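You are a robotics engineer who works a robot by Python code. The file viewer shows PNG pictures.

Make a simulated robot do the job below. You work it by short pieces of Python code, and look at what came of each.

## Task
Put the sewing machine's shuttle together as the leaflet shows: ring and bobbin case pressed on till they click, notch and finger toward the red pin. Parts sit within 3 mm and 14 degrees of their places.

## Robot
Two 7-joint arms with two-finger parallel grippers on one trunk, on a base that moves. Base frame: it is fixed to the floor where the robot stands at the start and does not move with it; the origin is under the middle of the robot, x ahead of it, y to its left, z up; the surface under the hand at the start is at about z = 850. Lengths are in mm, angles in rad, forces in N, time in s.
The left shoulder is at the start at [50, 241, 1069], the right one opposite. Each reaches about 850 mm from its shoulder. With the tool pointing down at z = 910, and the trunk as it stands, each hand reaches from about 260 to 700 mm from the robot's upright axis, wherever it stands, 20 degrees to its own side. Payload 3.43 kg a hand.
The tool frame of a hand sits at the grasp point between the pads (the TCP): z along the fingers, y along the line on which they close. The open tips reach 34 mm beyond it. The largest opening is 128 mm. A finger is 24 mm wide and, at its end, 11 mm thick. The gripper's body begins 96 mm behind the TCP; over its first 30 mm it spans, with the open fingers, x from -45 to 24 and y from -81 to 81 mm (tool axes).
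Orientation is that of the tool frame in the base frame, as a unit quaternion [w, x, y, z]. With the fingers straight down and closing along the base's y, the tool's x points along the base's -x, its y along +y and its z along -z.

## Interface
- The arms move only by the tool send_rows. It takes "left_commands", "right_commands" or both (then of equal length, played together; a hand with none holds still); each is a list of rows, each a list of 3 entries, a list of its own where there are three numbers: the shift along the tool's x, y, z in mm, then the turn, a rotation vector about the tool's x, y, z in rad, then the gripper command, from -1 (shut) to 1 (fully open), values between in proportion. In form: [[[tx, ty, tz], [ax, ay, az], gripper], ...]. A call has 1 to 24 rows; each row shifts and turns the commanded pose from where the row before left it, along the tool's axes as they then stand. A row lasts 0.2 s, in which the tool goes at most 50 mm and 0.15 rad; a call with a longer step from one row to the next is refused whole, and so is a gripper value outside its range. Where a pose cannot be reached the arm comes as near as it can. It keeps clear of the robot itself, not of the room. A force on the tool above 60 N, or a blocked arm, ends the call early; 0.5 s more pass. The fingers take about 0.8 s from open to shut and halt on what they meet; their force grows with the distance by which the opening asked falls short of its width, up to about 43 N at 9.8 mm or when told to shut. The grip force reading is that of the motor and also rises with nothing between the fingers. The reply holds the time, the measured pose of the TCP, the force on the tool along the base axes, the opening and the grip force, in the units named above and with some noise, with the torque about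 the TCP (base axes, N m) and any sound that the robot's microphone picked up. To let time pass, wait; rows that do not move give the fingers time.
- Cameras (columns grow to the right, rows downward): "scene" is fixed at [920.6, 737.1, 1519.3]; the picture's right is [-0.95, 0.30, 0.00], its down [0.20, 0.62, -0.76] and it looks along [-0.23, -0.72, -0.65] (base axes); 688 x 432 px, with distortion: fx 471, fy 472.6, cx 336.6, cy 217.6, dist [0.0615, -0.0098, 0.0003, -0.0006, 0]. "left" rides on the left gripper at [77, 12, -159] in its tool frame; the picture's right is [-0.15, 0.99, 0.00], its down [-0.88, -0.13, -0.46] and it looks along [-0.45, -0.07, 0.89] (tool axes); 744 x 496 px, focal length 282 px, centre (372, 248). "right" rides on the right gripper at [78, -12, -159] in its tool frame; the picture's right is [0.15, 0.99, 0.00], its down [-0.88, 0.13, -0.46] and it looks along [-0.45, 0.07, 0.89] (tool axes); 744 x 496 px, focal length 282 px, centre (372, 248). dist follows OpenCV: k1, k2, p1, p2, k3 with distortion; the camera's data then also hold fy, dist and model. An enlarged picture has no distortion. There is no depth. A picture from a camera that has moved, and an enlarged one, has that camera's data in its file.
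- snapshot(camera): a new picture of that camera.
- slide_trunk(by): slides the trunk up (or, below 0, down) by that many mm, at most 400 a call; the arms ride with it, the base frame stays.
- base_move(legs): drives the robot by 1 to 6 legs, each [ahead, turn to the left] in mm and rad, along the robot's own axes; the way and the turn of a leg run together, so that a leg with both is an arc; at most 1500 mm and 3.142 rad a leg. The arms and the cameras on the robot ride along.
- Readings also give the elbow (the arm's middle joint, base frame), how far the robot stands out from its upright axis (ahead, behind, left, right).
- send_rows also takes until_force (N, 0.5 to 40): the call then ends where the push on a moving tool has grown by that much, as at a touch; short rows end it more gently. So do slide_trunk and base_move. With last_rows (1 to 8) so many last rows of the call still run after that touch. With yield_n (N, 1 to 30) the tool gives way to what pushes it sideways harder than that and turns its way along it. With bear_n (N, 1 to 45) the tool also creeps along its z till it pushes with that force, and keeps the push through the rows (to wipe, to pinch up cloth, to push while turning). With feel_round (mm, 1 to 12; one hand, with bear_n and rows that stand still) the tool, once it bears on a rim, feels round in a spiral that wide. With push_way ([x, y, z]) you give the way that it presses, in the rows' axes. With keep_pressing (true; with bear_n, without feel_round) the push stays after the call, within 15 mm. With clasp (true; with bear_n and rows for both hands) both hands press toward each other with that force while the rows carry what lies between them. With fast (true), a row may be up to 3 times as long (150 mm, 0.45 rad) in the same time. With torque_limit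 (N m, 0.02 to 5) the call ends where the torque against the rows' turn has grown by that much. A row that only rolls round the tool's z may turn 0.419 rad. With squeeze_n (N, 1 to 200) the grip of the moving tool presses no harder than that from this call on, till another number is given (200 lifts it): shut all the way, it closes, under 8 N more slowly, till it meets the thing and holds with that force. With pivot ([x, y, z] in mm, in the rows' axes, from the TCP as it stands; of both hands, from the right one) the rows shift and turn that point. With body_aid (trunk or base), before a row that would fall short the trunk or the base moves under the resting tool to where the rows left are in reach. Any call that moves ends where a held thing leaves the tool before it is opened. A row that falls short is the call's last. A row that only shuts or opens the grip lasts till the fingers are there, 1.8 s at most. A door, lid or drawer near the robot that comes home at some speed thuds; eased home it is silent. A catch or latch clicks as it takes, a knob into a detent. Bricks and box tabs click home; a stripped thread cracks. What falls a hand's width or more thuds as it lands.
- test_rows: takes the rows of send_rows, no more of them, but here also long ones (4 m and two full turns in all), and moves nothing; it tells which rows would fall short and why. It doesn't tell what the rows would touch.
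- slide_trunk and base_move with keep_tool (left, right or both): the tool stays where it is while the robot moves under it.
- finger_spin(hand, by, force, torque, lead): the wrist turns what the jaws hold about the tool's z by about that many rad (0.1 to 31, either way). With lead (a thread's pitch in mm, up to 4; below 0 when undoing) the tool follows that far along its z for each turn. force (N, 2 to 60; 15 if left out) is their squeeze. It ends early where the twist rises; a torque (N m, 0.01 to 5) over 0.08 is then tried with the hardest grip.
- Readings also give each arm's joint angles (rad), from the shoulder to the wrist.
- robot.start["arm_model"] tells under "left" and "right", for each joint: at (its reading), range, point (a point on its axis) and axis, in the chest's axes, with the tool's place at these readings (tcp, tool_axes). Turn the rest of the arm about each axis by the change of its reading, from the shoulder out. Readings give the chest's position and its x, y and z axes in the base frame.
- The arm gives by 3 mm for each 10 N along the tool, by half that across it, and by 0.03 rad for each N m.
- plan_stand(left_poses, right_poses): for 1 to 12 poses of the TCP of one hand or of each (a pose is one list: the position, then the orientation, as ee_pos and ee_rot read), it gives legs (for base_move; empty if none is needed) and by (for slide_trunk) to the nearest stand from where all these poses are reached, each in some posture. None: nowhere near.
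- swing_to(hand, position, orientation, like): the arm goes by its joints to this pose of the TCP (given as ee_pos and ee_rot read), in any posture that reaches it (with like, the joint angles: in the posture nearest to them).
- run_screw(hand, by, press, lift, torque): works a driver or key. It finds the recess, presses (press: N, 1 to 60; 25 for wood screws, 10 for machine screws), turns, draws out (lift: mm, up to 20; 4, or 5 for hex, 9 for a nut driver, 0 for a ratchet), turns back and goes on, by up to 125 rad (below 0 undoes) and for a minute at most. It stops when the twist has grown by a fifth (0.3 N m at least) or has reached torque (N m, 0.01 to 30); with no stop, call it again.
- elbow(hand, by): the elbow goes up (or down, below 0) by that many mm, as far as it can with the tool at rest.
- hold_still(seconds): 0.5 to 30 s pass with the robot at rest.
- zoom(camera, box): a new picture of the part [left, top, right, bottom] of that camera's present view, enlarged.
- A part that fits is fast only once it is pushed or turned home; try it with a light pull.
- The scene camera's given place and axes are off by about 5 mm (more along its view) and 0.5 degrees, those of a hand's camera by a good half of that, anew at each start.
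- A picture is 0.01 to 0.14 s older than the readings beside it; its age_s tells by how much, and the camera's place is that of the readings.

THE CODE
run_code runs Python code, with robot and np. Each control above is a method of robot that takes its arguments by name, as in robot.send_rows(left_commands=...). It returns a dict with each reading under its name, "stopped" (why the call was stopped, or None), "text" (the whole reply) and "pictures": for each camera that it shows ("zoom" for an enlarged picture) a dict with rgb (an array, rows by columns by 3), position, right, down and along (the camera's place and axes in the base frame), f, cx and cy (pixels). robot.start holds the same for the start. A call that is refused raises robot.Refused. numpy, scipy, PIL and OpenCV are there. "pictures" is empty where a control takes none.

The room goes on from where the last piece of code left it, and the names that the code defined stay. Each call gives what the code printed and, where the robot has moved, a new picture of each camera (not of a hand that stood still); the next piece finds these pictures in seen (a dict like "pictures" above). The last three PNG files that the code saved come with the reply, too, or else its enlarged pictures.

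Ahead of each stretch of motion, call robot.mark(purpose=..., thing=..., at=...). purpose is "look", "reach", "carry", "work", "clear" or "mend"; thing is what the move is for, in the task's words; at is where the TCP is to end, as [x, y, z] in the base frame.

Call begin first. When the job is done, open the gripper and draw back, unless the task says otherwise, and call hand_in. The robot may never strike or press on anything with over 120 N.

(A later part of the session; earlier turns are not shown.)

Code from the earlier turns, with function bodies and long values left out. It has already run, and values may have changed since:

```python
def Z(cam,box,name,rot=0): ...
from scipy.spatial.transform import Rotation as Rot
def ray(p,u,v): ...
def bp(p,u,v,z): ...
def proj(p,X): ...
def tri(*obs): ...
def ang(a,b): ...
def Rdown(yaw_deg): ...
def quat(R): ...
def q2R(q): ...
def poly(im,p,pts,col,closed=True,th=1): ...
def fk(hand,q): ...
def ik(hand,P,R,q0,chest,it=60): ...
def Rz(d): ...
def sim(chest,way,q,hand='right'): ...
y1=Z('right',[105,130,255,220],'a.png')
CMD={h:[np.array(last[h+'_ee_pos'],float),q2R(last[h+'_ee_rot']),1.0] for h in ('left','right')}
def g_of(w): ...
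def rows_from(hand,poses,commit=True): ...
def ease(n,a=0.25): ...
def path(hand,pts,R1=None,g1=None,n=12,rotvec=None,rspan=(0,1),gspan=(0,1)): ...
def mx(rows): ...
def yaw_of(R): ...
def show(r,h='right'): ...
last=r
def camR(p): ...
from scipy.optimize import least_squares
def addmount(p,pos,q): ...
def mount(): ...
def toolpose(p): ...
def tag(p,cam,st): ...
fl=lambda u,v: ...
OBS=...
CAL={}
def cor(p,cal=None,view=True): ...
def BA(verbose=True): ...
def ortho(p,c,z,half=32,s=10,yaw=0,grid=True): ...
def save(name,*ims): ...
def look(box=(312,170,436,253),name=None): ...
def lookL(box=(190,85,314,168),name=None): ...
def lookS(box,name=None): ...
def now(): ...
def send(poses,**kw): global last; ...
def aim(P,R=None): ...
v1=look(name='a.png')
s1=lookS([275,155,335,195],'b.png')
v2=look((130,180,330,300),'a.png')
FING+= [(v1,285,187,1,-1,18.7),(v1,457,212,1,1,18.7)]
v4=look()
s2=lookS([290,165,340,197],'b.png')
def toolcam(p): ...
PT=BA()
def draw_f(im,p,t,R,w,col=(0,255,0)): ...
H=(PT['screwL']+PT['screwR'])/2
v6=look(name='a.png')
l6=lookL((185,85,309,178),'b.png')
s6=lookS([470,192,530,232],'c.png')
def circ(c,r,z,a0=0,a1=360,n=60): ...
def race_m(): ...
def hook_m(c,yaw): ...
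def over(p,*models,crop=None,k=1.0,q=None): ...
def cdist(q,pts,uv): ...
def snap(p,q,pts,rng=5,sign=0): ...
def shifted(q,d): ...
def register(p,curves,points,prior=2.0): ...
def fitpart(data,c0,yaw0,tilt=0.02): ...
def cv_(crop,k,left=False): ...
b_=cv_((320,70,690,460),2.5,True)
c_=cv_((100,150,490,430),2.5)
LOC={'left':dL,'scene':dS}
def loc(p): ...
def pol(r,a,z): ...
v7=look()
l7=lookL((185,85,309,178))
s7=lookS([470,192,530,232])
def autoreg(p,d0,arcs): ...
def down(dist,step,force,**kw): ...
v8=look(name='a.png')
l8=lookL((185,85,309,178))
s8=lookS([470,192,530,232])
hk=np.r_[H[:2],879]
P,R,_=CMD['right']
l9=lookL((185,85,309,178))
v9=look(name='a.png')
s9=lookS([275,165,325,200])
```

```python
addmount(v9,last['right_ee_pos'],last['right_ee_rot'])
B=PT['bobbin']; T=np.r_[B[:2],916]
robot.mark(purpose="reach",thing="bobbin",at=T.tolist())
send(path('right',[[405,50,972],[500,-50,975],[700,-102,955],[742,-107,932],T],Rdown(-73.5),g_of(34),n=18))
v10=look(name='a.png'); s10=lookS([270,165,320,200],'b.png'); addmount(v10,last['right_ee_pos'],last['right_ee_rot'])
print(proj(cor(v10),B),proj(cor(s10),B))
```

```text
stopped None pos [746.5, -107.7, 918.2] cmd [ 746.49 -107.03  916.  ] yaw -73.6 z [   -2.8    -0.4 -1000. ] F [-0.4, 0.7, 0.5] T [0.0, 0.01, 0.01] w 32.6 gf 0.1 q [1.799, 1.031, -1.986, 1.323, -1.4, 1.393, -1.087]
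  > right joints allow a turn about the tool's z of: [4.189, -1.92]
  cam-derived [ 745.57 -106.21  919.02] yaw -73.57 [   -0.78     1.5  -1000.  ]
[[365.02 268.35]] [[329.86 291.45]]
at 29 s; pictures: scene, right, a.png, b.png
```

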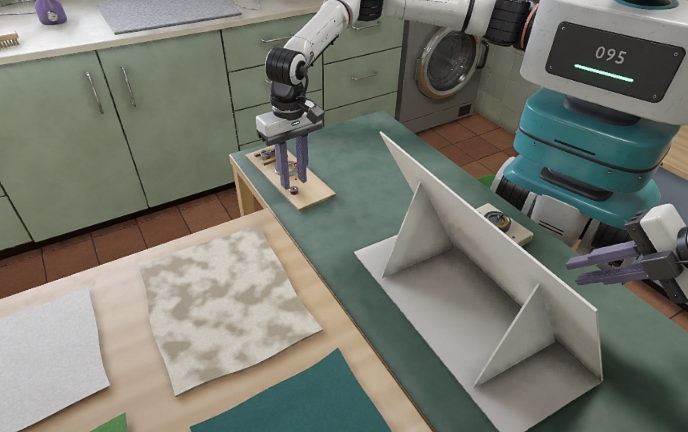

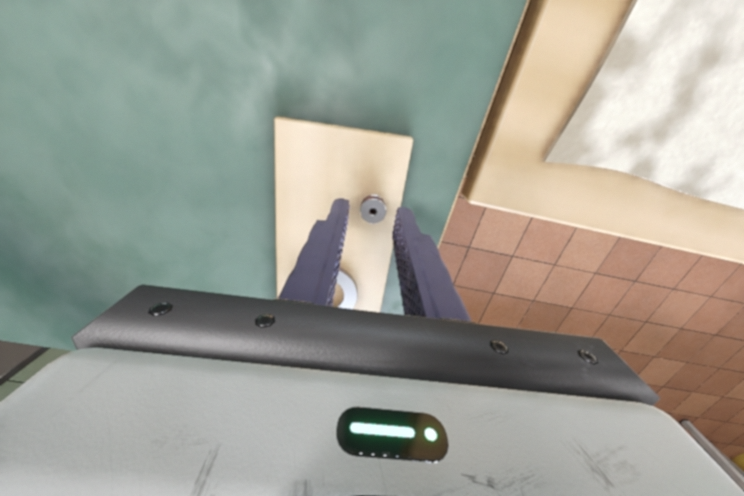

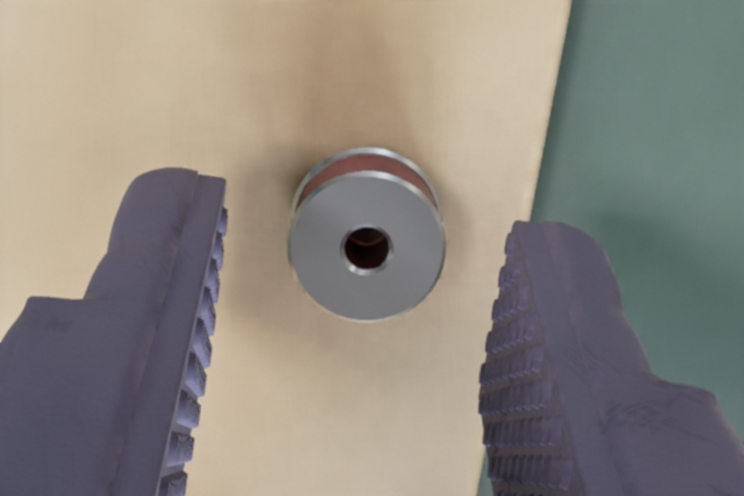

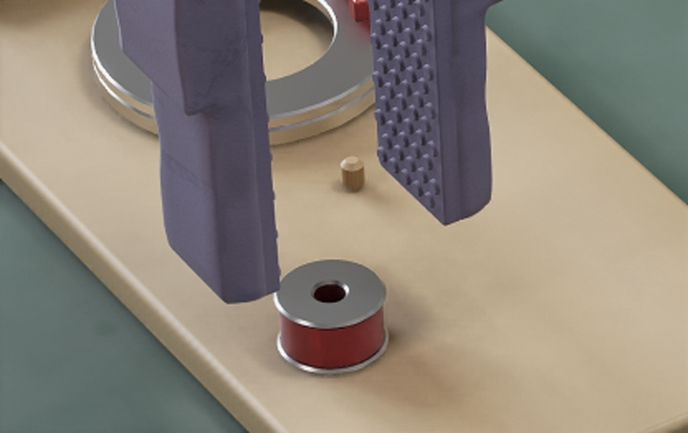

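```python
OBS['bobbin']+=[(v10,368,249)]
OBS['pin']+=[(v6,623,289),(v7,651,307),(v8,667,340),(v9,636,269),(l9,*b_(72,453))]
OBS['screwR']+=[(v9,316,467),(s6,*c_(61,187))]
OBS['screwL']+=[(l9,*b_(510,854))]
OBS['post3']=[(v9,356,248),(l9,*b_(520,267))]
FING+=[(v10,226,179,1,-1,32.6),(v10,515,220,1,1,32.6),(v9,306,189,1,-1,13.4),(v9,435,209,1,1,13.4)]
XF=[(s10,v10,446,225,1,-1,32.6),(s10,v10,379,166,-1,-1,32.6),(s10,v10,279,290,1,1,32.6),(l9,v9,*b_(361,175),1,1,13.4),(l9,v9,*b_(573,119),1,-1,13.4),(s1,v1,311,234,-1,-1,18.7),(s2,v4,291,231,-1,-1,13.6)]
def fpt(f,sx,sy,w): return np.array([sx*(12+f[0])+f[3],sy*(w/2+f[1]),34+f[2]])
def BA(verbose=True):
    names=list(OBS); views=sorted({(o[0]['cam'],o[0]['st']) for n in names for o in OBS[n] if o[0]['cam']!='scene'})
    tm,Rm=mount()
    def unpack(x):
        cal={'right':x[0:6],'left':x[6:12],'scene':x[12:18],'odo':x[18:21],'fing':x[21:25]}
        for i,v in enumerate(views): cal[v]=x[25+6*i:31+6*i]
        return cal,x[25+6*len(views):].reshape(-1,3)
    tp={id(f):toolpose(f) for f in [f[0] for f in FING]+[f[1] for f in XF]}
    def res(x,rep=False):
        cal,X=unpack(x); out=[]; cache={}
        def C(p):
            if id(p) not in cache: cache[id(p)]=cor(p,cal)
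            return cache[id(p)]
        for n,Xn in zip(names,X):
            ee=[]
            for p,u,v in OBS[n]:
                e=proj(C(p),Xn)[0]-[u,v]; out+=list(e/(2 if p['cam']=='scene' else 1.2)); ee.append(round(float(np.linalg.norm(e)),1))
            if rep: print(n,Xn,ee)
        for p,u,v,sx,sy,w in FING:
            t,R=tp[id(p)]
            e=proj(cor(p,cal,False),t+R@fpt(cal['fing'],sx,sy,w))[0]-[u,v]; out+=list(e/2.5)
            if rep: print('f',e,end=' ')
        for p,pr,u,v,sx,sy,w in XF:
            t,R=tp[id(pr)]; c=cal[('right',pr['st'])]; Xf=t+R@fpt(cal['fing'],sx,sy,w)
            Xf=pr['position']+c[:3]+Rot.from_rotvec(c[3:]*1e-3).apply(Xf-pr['position'])
            e=proj(C(p),Xf)[0]-[u,v]; out+=list(e/2)
            if rep: print('x',e,end=' ')
        for k in ('right','left'): out+=list(cal[k]/[2,2,2.5,4,4,4])
        out+=list(cal['scene']/[4,4,8,7,7,7])+list(cal['odo']/[3,3,5])+list(cal['fing']/[1.5,1.5,1.0,0.5])
        for v in views: out+=list(cal[v]/[.7,.7,.7,1.3,1.3,1.3])
        return np.array(out)
    x0=np.r_[np.zeros(25+6*len(views)),np.concatenate([PT[n] if n in PT else tri(*OBS[n])[0] for n in names])]
    s=least_squares(res,x0,max_nfev=5,method='trf',x_scale=10); cal,X=unpack(s.x); CAL.clear(); CAL.update(cal)
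    if verbose: res(s.x,True); print(); print(cal,s.cost)
    return dict(zip(names,X))
CAL_old=dict(CAL); PT_old=dict(PT); H_old=H.copy()
PT=BA(); print(mount()[0],toolcam(v10)['position'])
```

```text
screwL [368.97 187.52 876.22] [0.7, 0.4, 1.7, 0.1, 0.7, 0.5, 0.5]
screwR [394.59 100.94 876.22] [0.2, 0.4, 0.7, 0.7, 0.7, 0.8]
pin [418.35 154.99 892.85] [0.6, 0.6, 0.8, 0.8, 0.4, 0.1, 0.5, 0.2, 0.5, 0.5]
post [ 705.62 -135.25  878.07] [2.2, 0.3, 0.2, 1.0]
wallA [ 713.41 -154.51  867.06] [1.1, 0.6, 2.5, 0.3]
wallB [ 708.4  -114.39  867.21] [1.8, 0.3, 2.0, 0.2]
case [ 781.03 -265.18  872.16] [1.7, 1.3, 0.7, 0.5]
ftip [ 757.43 -277.64  871.59] [0.3, 2.3, 0.2, 0.8]
lugA [ 717.54 -206.23  870.55] [0.9, 2.1, 0.4, 0.3]
lugB [ 716.45 -196.27  870.51] [0.4, 1.4, 0.3, 0.3]
padA [ 784.16 -270.82  876.27] [1.8, 2.1, 0.8, 0.7]
padB [ 776.46 -257.42  876.04] [1.0, 0.7, 0.1, 0.5]
bobbin [ 747.26 -105.72  870.01] [0.6, 0.3, 0.1, 0.3]
peg [ 731.99 -151.74  864.4 ] [1.1, 0.4, 1.5, 0.7]
post2 [ 691.93 -109.17  878.23] [0.3, 0.8, 0.9, 0.4]
wallB2 [694.94 -88.63 867.  ] [0.1, 0.4]
post3 [381.33 143.87 900.46] [0.3, 0.4]
f [0.54 0.84] f [-0.78 -5.06] f [-1.53 -1.4 ] f [-0.34  4.63] f [1.3  0.39] f [-0.46 -1.5 ] f [-0.89  0.28] f [ 0.44 -0.1 ] f [-0.41 -0.03] f [-0.14  0.06] f [0.36 1.44] f [ 0.47 -0.22] x [-0.44  1.03] x [ 1.52 -2.34] x [0.43 0.36] x [-1.13 -0.56] x [-0.5  -0.83] x [-0.33  2.2 ] x [-0.34 -0.64] 
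{'right': array([-1.09,  2.67,  2.05,  1.4 ,  1.94,  1.23]), 'left': array([-1.12,  1.32, -2.28, -4.66, -2.65,  0.01]), 'scene': array([ 0.25, -1.9 ,  0.75, -0.9 ,  5.59, -4.27]), 'odo': array([-0.85,  1.55, -0.08]), 'fing': array([-0.45,  1.04,  0.51,  0.39]), ('left', 0): array([ 0.09, -0.  ,  0.02,  0.03, -0.14, -0.12]), ('left', 1): array([ 0.27,  0.  ,  0.06, -0.04, -0.66,  0.16]), ('left', 2): array([-0.3 , -0.04,  0.13, -0.01,  0.08, -0.28]), ('right', 0): array([-0.14,  0.09,  0.08,  0.15,  0.1 ,  0.18]), ('right', 1): array([-0.85,  0.1 ,  1.06, -0.77,  0.49,  0.17]), ('right', 2): array([-0.07,  0.71, -0.22,  0.54,  0.04,  1.29]), ('right', 3): array([-0.28,  0.48, -0.27,  0.94,  0.53, -0.1 ]), ('right', 4): array([-0.53,  0.21,  0.32,  0.03,  0.17, -0.12]), ('right', 5): array([-0.02, -0.76, -0.43, -0.5 ,  0.14, -0.17]), ('right', 7): array([-0.23,  0.21, -0.13,  0.18,  0.19,  0.  ]), ('right', 8): array([ 0.69, -0.87,  0.47, -0.7 , -0.59, -0.07]), ('right', 9): array([-0.64,  0.03, -0.24,  0.06,  0.48, -0.12]), ('right', 10): array([ 1.53,  0.4 , -0.53,  0.14, -1.03,  0.51]), ('right', 11): array([ 0.49, -0.52, -0.35, -0.2 , -0.29,  0.12])} 39.60998931634763
[  77.35  -10.36 -158.53] [  73.91  -10.95 -157.92]
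at 29 s; pictures: none, as the robot has not moved
```

```python
MFIX=mount()
def mount(): return MFIX
def tool_from_cam(q):
    tc=toolcam(q); R=camR(q)@camR(tc).T; return q['position']-R@tc['position'],R
t,R=tool_from_cam(cor(v10)); bt=R.T@(PT['bobbin']-t); print(t,bt)
print('bobbin r',np.linalg.norm(bp(cor(v10),289,243,869.5)-bp(cor(v10),445,246,869.5))/2, 'base z',[ (z,np.linalg.norm((bp(cor(v10),367,148,z)-PT['bobbin'])[:2]).round(2)) for z in (857,858,859)])
d=R@(bt-[0.4,0,29.3]); print(d)
P=CMD['right'][0]+d
robot.mark(purpose="reach",thing="bobbin",at=(t+d).tolist())
send(path('right',[P],None,g_of(28),n=4))
v11=look(name='a.png'); s11=lookS([270,165,320,200],'b.png')
print(proj(toolcam(v11),[0.4,0,29.3]))
```

```text
[ 746.2  -106.9   918.62] [ 0.77  1.36 48.61]
bobbin r 10.077556097965473 base z [(857, np.float64(9.55)), (858, np.float64(9.84)), (859, np.float64(10.13))]
[  1.19   0.76 -19.31]
stopped None pos [749.3, -107.6, 897.8] cmd [ 747.68 -106.27  896.69] yaw -73.6 z [   -1.6     1.2 -1000. ] F [0.6, -0.7, 0.5] T [0.03, 0.02, -0.02] w 28.5 gf 0.0 q [1.756, 1.019, -1.988, 1.304, -1.405, 1.351, -1.093]
  > right joints allow a turn about the tool's z of: [4.189, -1.92]
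  cam-derived [ 748.76 -105.36  898.58] yaw -73.55 [   -1.75     0.53 -1000.  ]
[[356.91 305.79]]
at 30 s; pictures: scene, right, a.png, b.png
```

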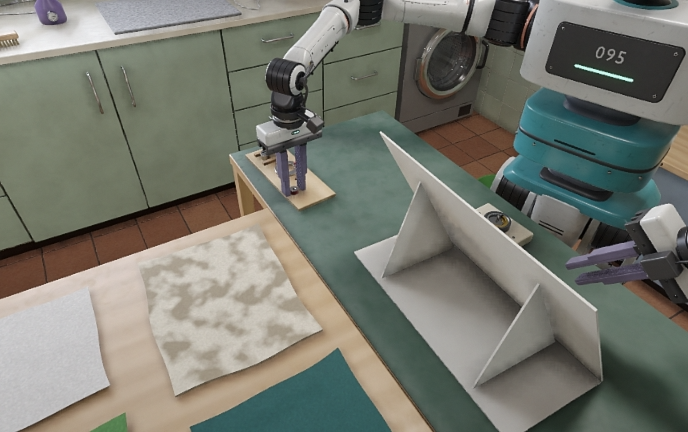

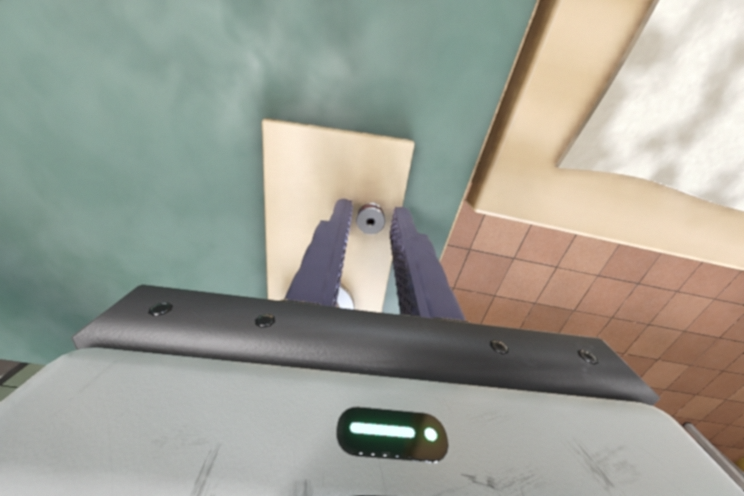

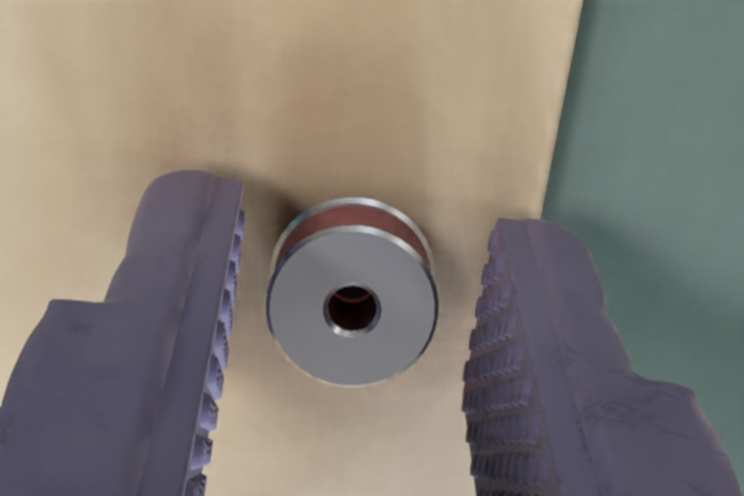

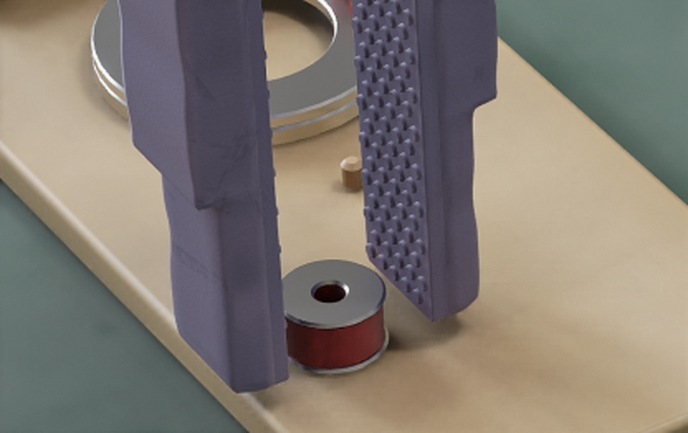

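```python
P,R,_=CMD['right']
send([(P,R,-1),(P,R,-1)],squeeze_n=18)
v12=look(name='a.png'); s12=lookS([270,165,320,200],'b.png')
```

```text
stopped None pos [748.0, -106.1, 897.4] cmd [ 747.68 -106.27  896.69] yaw -73.6 z [   -1.6     1.2 -1000. ] F [-1.0, 0.2, -0.1] T [0.02, 0.0, -0.03] w 19.4 gf 16.9 q [1.756, 1.021, -1.988, 1.309, -1.407, 1.349, -1.089]
  > right joints allow a turn about the tool's z of: [4.189, -1.92]
  cam-derived [ 746.58 -104.96  897.49] yaw -73.53 [   -1.8      1.74 -1000.  ]
at 31 s; pictures: scene, right, a.png, b.png
```

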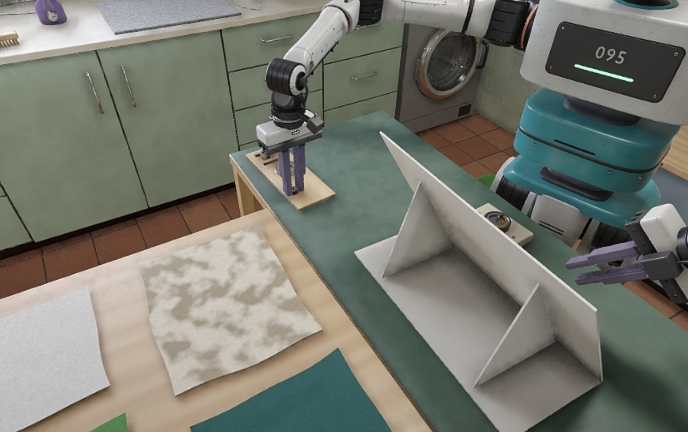

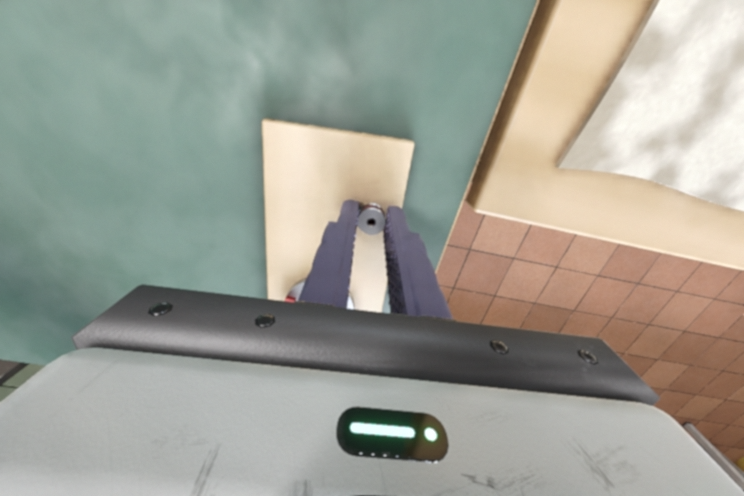

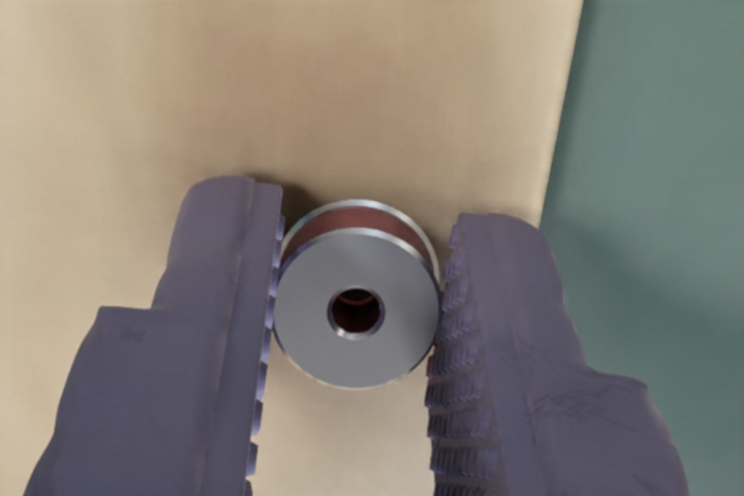

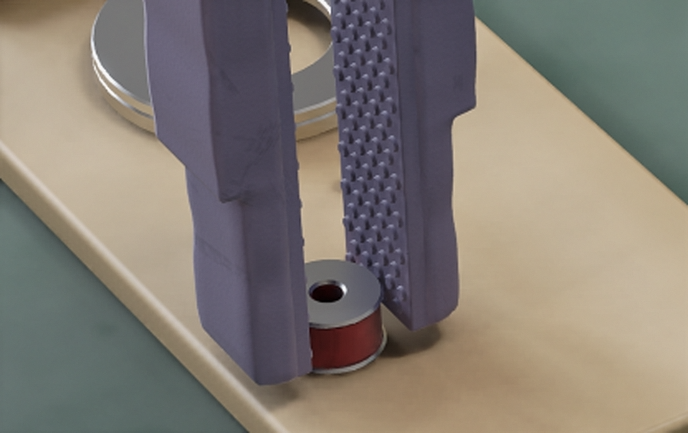

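```python
p0,R0,_=CMD['right']; T=np.array([380.6,141.6,944.0])
robot.mark(purpose="carry",thing="bobbin",at=T.tolist())
send(path('right',[p0+[0,0,28],[705,-103,962],[500,-50,975],[405,50,974],[382,131,965],T],None,None,n=20))
v13=look(name='a.png'); l13=lookL((185,85,309,178)); s13=lookS([470,192,530,232])
H=(PT['screwL']+PT['screwR'])/2; HY=ang(PT['screwR'],PT['screwL'])-90; print(H,HY)
rim=circ(H,26.9,889.9,n=120); rin=circ(H,22.6,890,n=120)
LOC['left']=register(l6,[(rim,[b_(*x) for x in [(207,490),(260,556),(400,581),(600,545),(760,466),(860,370),(891,290)]]),(rin,[b_(*x) for x in [(258,455),(832,305),(790,243),(300,378)]])],[(PT['pin'],b_(72,453)),(PT['screwL'],b_(510,854))],prior=.5)
LOC['scene']=register(s6,[(rim,[c_(*x) for x in [(186,280),(230,203),(275,177),(800,253),(880,335),(915,430),(880,523),(780,586),(640,602)]]),(rin,[c_(*x) for x in [(238,310),(262,255),(857,420),(800,295)]])],[(PT['screwR'],c_(61,187))],prior=.5)
def bob_m(c): return [circ(c,10.1,c[2]+.5),circ(c,10.1,c[2]+11.5),circ(c,3.4,c[2]+12,n=20)]
bb=np.r_[PT['post3'][:2],904.5]
save('b.png',over(l13,race_m(),bob_m(bb),k=2.5,crop=(320,70,690,460),q=loc(l13)))
save('c.png',over(s13,race_m(),bob_m(bb),k=2.5,crop=(100,150,490,430),q=loc(s13)))
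```

```text
stopped None pos [379.6, 141.6, 945.0] cmd [380.6 141.6 944. ] yaw -73.6 z [   -1.6     1.2 -1000. ] F [-0.1, 0.1, -0.4] T [0.01, -0.01, 0.01] w 19.4 gf 15.9 q [1.904, 0.361, -1.859, 2.115, -1.379, 1.272, 0.342]
  > right joints allow a turn about the tool's z of: [3.491, -3.316]
  cam-derived [380.53 143.   944.32] yaw -73.51 [   -1.63     1.4  -1000.  ]
[381.78 144.23 876.22] 16.480333288600207
left shift [-0.26  0.47  0.2 ] rms 0.94
scene shift [0.05 0.46 0.  ] rms 1.17
at 36 s; pictures: scene, right, a.png, b.png, c.png
```

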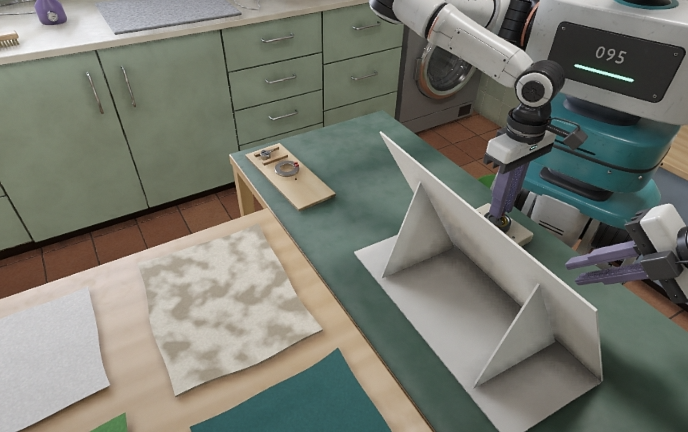

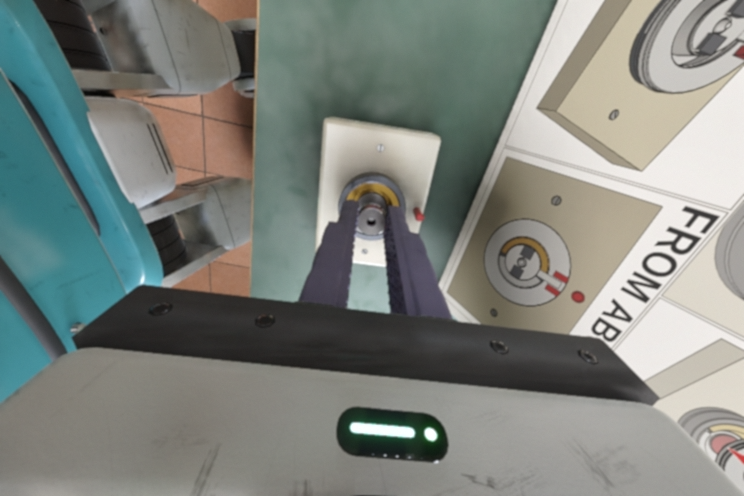

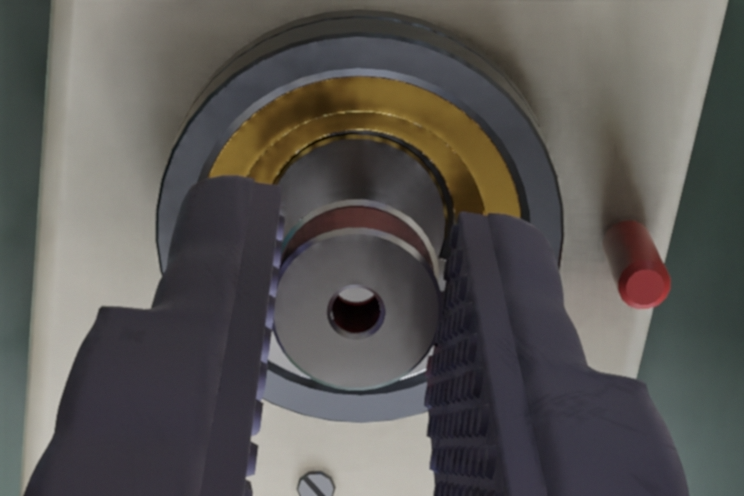

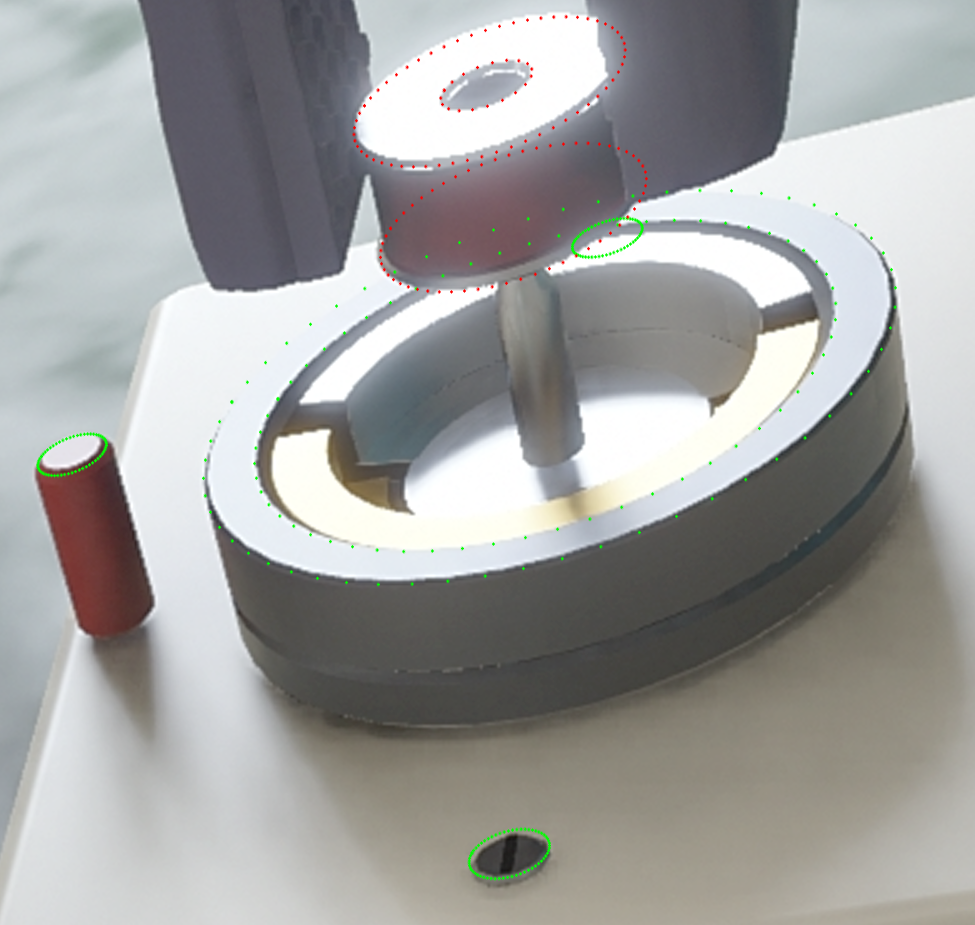

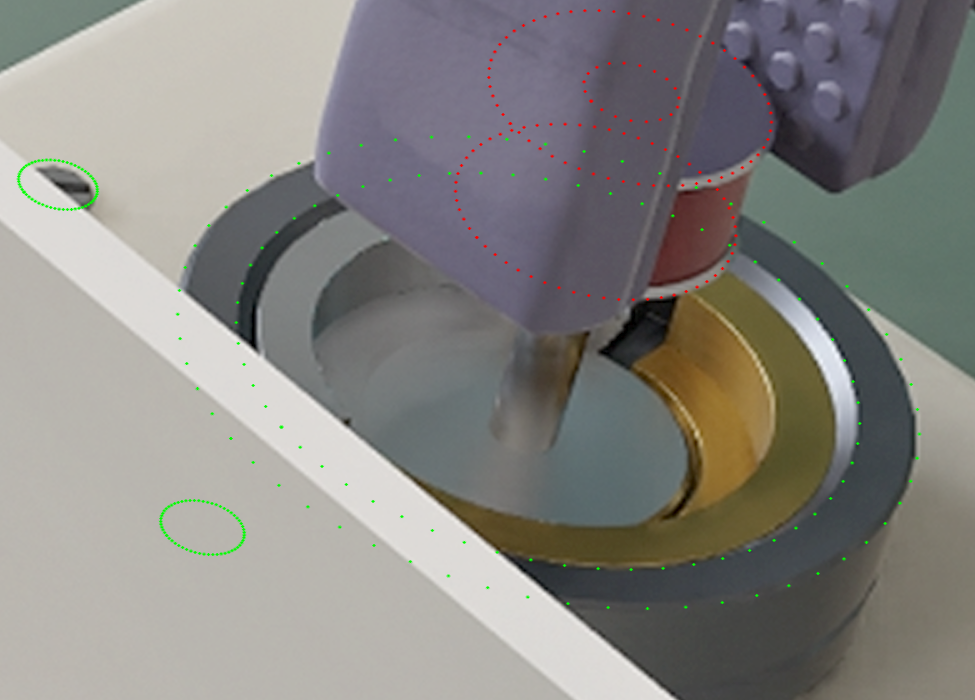

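```python
robot.mark(purpose="carry",thing="bobbin",at=[380.6,141.6,924.5])
r=down(19.6,1.8,3)
v14=look(name='a.png'); l14=lookL((185,85,309,178)); s14=lookS([470,192,530,232])
bb=np.r_[PT['post3'][:2],884.9]
save('b.png',over(l14,race_m(),bob_m(bb),k=2.5,crop=(320,70,690,460),q=loc(l14)))
save('c.png',over(s14,race_m(),bob_m(bb),k=2.5,crop=(100,150,490,430),q=loc(s14)))
```

```text
stopped stopped in row 11 (right hand): the force on the tool changed by as much as was asked; the commanded pose now lies on the row's line, as far along as the tool got pos [381.8, 142.3, 924.3] cmd [380.6 141.6 924.4] yaw -73.6 z [   -1.6     1.2 -1000. ] F [0.7, -0.3, 1.0] T [0.0, 0.03, 0.0] w 19.4 gf 16.2 q [1.869, 0.351, -1.892, 2.117, -1.431, 1.246, 0.358]
  > right joints allow a turn about the tool's z of: [3.491, -3.316]
  > stopped in row 11 (right hand): the force on the tool changed by as much as was asked; the commanded pose now lies on the row's line, as far along as the tool got
  cam-derived [379.81 143.59 924.65] yaw -73.45 [   -0.96    -0.13 -1000.  ]
at 39 s; pictures: scene, right, a.png, b.png, c.png
```

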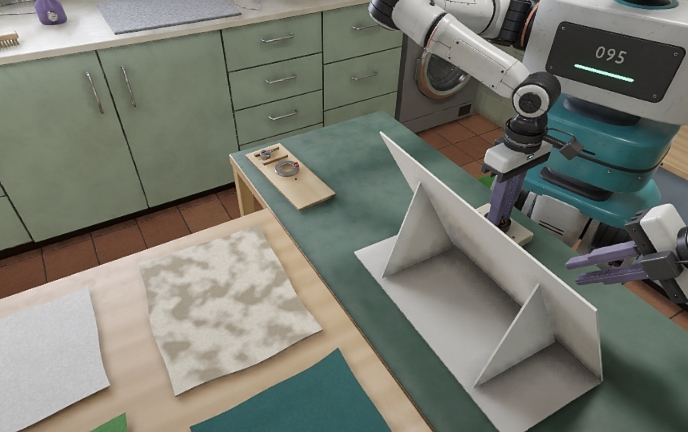

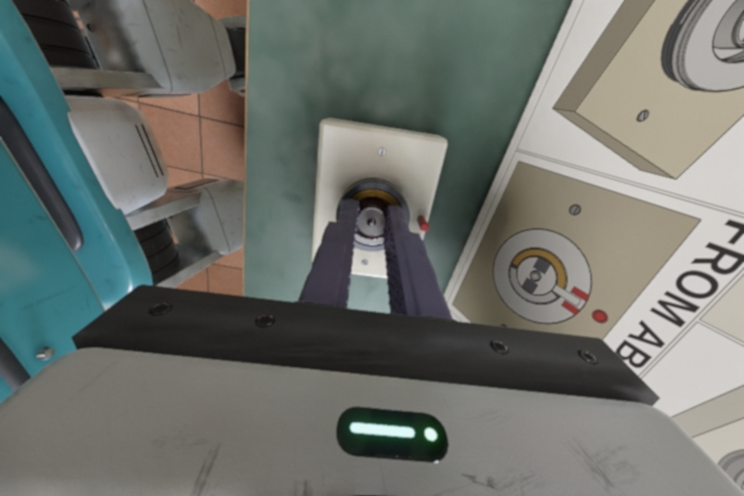

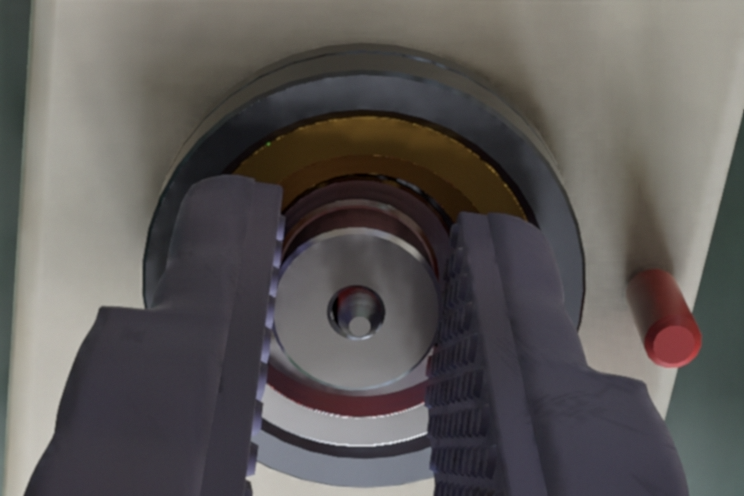

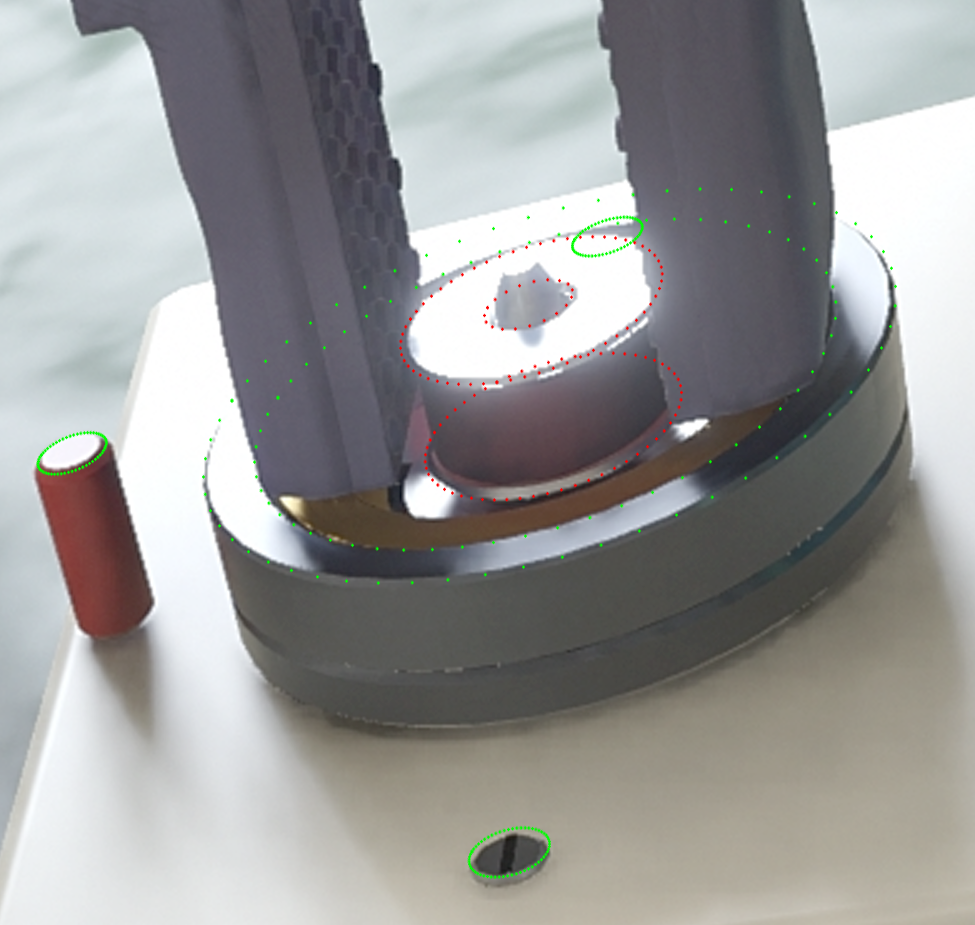

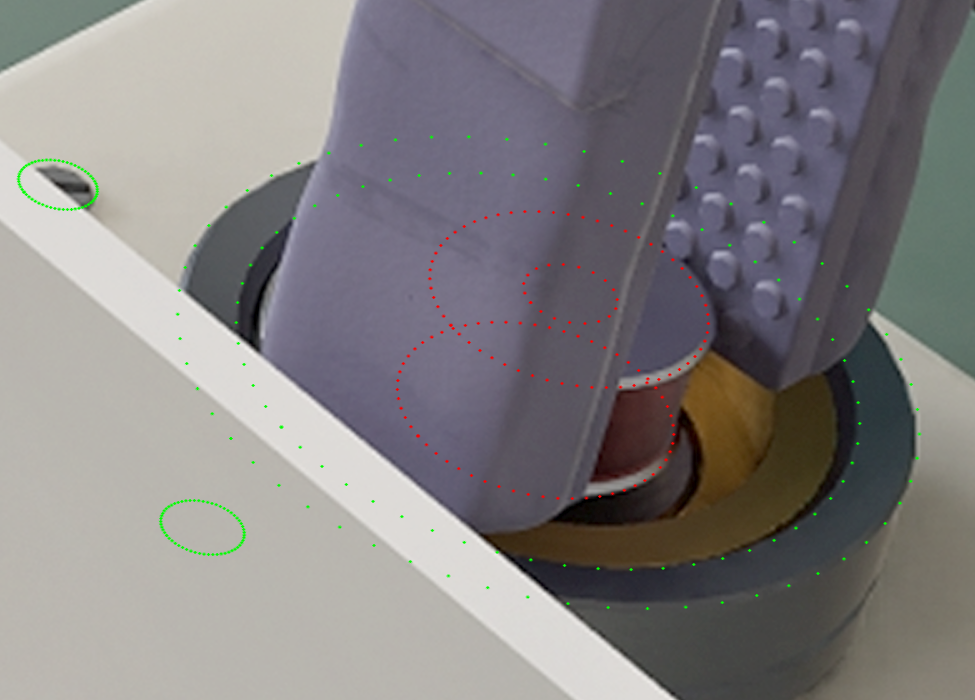

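```python
CMD['right'][0][2]=924.4
P,R,_=CMD['right']; g=g_of(27)
robot.mark(purpose="clear",thing="bobbin",at=[381,142,950])
send([(P+[0,0,0.6],R,g),(P+[0,0,0.6],R,g),(P+[0,0,0.6],R,g),(P+[0,0,0.6],R,g),(P+[0,0,4],R,g),(P+[0,0,13],R,g),(P+[0,0,26],R,g)])
l15=lookL((185,85,309,178)); v15=look()
bb=np.r_[PT['post3'][:2],882.5]
save('a.png',over(l15,race_m(),bob_m(bb),k=2.5,crop=(320,70,690,460),q=loc(l15)))
RC=bp(cor(v2),556,237,866.3); RY=ang(RC,(PT['lugA']+PT['lugB'])/2); print(RC,RY,ang(PT['lugA'],PT['lugB'])+90)
s15=lookS([266,155,311,185])
save('b.png',ortho(v2,RC,866.3,35,9,RY),ortho(s15,RC,866.3,35,9,RY))
save('c.png',over(s15,[circ(RC,30,866.3),circ(RC,17,866.3)],[circ(RC,30,858.1)],k=2))
```

```text
stopped None pos [381.2, 141.6, 949.0] cmd [380.6 141.6 950.4] yaw -73.5 z [   -1.6     1.2 -1000. ] F [0.0, -0.2, -0.3] T [0.01, -0.01, 0.01] w 27.5 gf 0.0 q [1.909, 0.368, -1.841, 2.117, -1.365, 1.288, 0.337]
  > right joints allow a turn about the tool's z of: [3.665, -3.316]
  cam-derived [380.11 143.11 950.  ] yaw -73.48 [   -0.74     0.71 -1000.  ]
[ 740.68 -198.02  866.3 ] -172.22988507489382 186.28175752492575
at 41 s; pictures: scene, right, a.png, b.png, c.png
```

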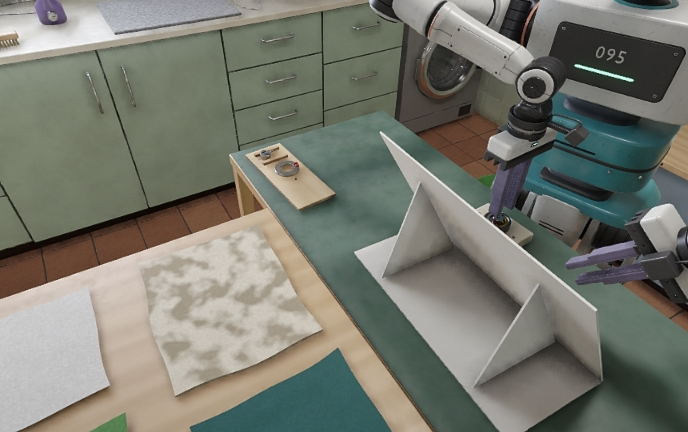

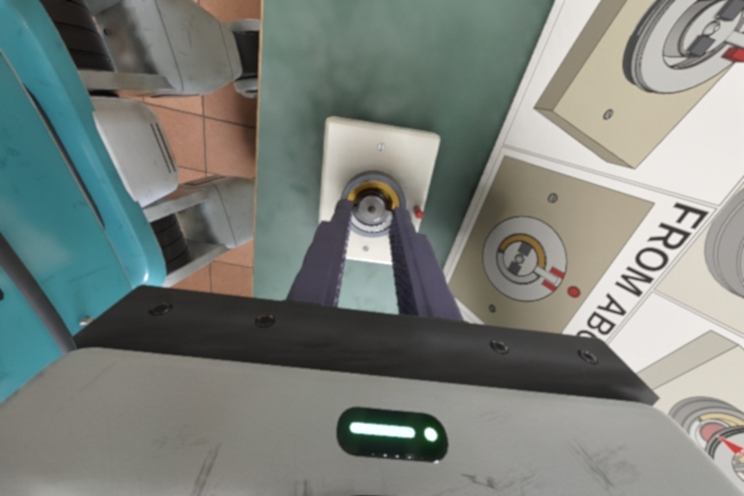

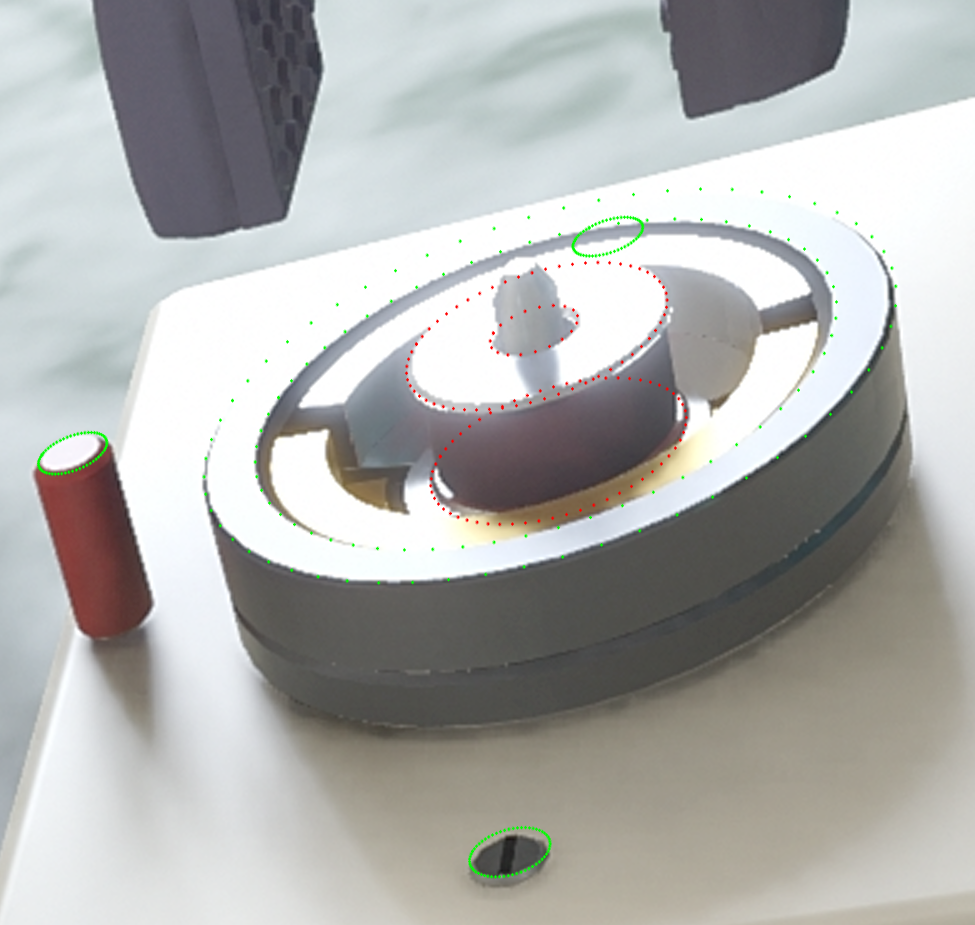

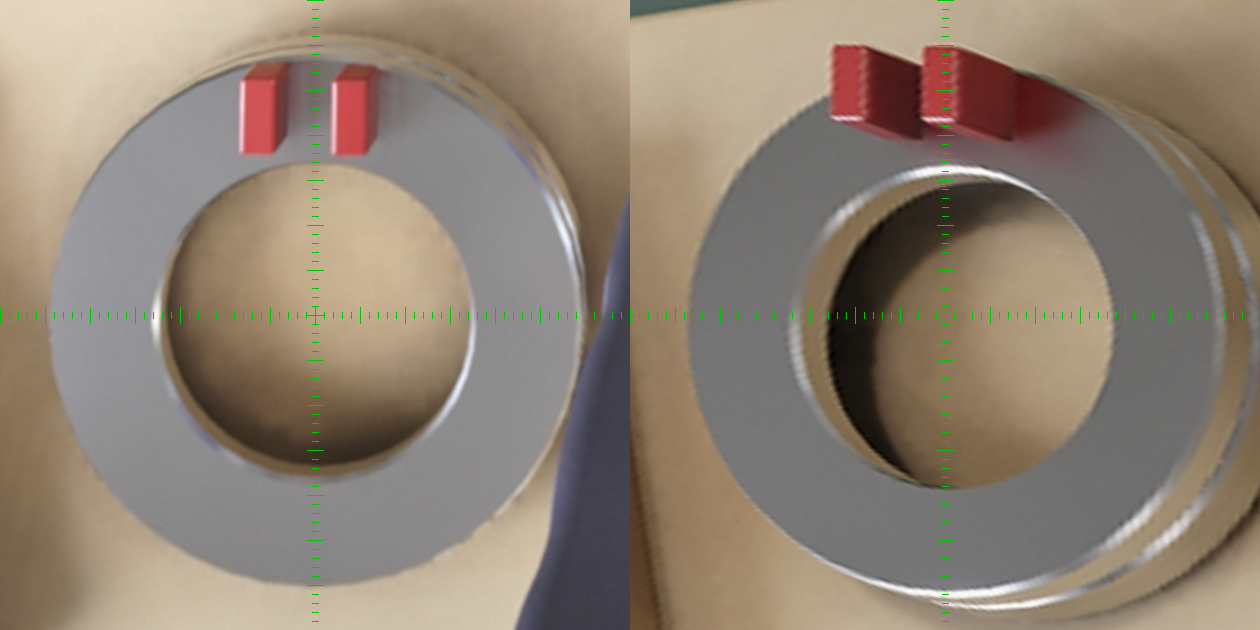

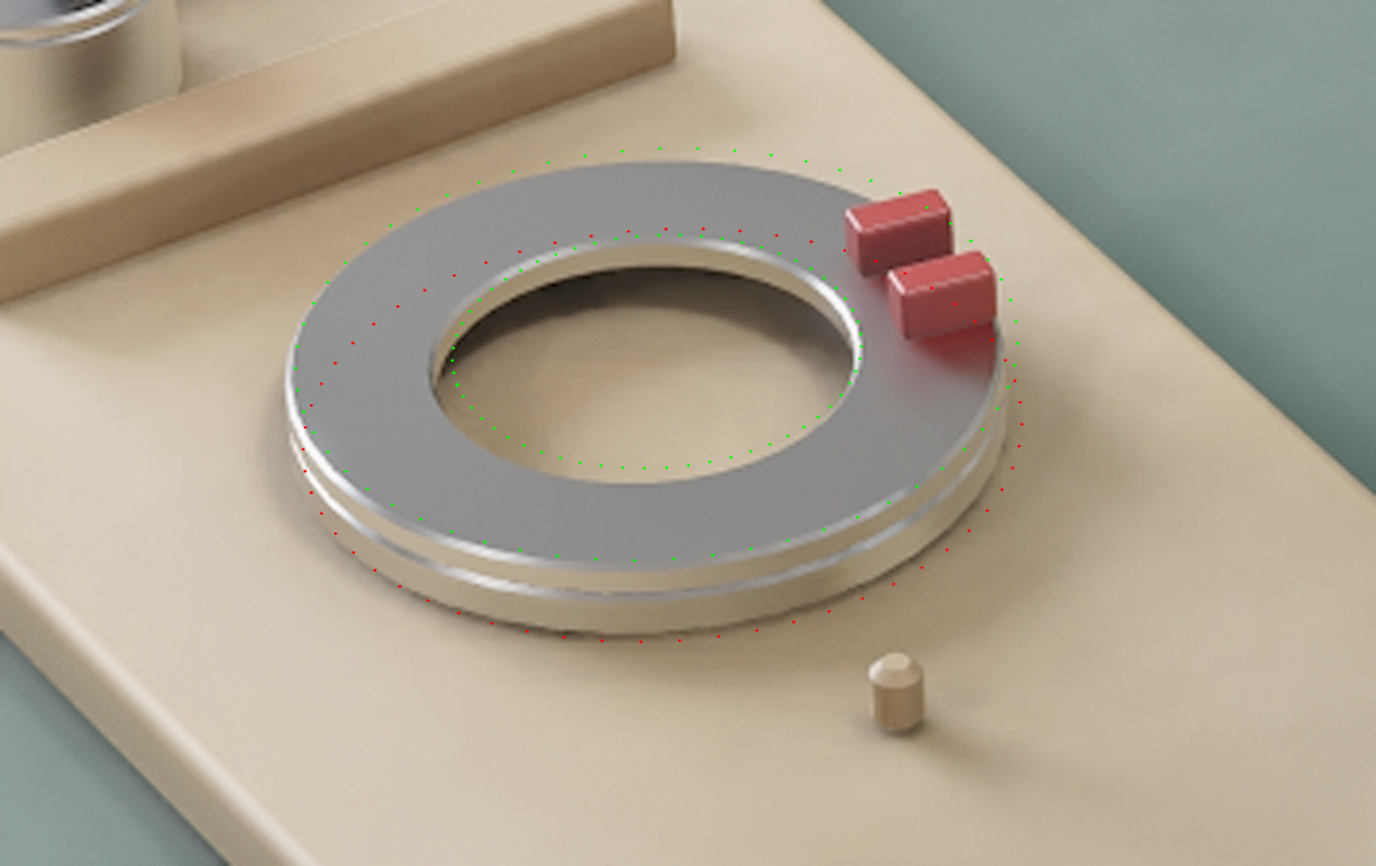

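```python
RC=bp(cor(v2),556,237,865.1); RY=ang(RC,(PT['lugA']+PT['lugB'])/2); print(RC,RY)
def f_m(t,R,w): return [np.array([t+R@[x,s*y,34.5] for x,y in ((12,w/2),(12,w/2+12),(-12,w/2+12),(-12,w/2),(12,w/2))]) for s in (-1,1)]
def ring_m(c,yaw):
    z=c[2]; Q=Rz(yaw)
    return [circ(c,29.8,z-.3),circ(c,17.8,z),circ(c,29.8,z-6.8)]+[np.array([[19,3*s,5.4],[27.5,3*s,5.4],[27.5,7*s,5.4],[19,7*s,5.4],[19,3*s,5.4]])@Q.T+c for s in (-1,1)]
fm=f_m(np.r_[RC[:2],893.5],Rdown(-217),72)
save('a.png',over(y1,ring_m(RC,RY),fm,k=1.6)); save('b.png',over(s15,ring_m(RC,RY),fm,k=1.6))
T=np.r_[RC[:2],912]
pp=path('right',[[405,50,972],[500,-55,975],[695,-178,955],[738,-196,930],T],Rdown(-217),g_of(73),n=24,rotvec=[0,0,np.radians(-217+73.5)])
rr=rows_from('right',pp,False); print(mx(rr),robot.test_rows(right_commands=rr)['text'])
```

```text
[ 741.33 -198.28  865.1 ] -173.0404482990037
(np.float64(31.5238770851338), np.float64(0.13914152647843703)) every row is in reach
at 41 s; pictures: scene, a.png, b.png
```

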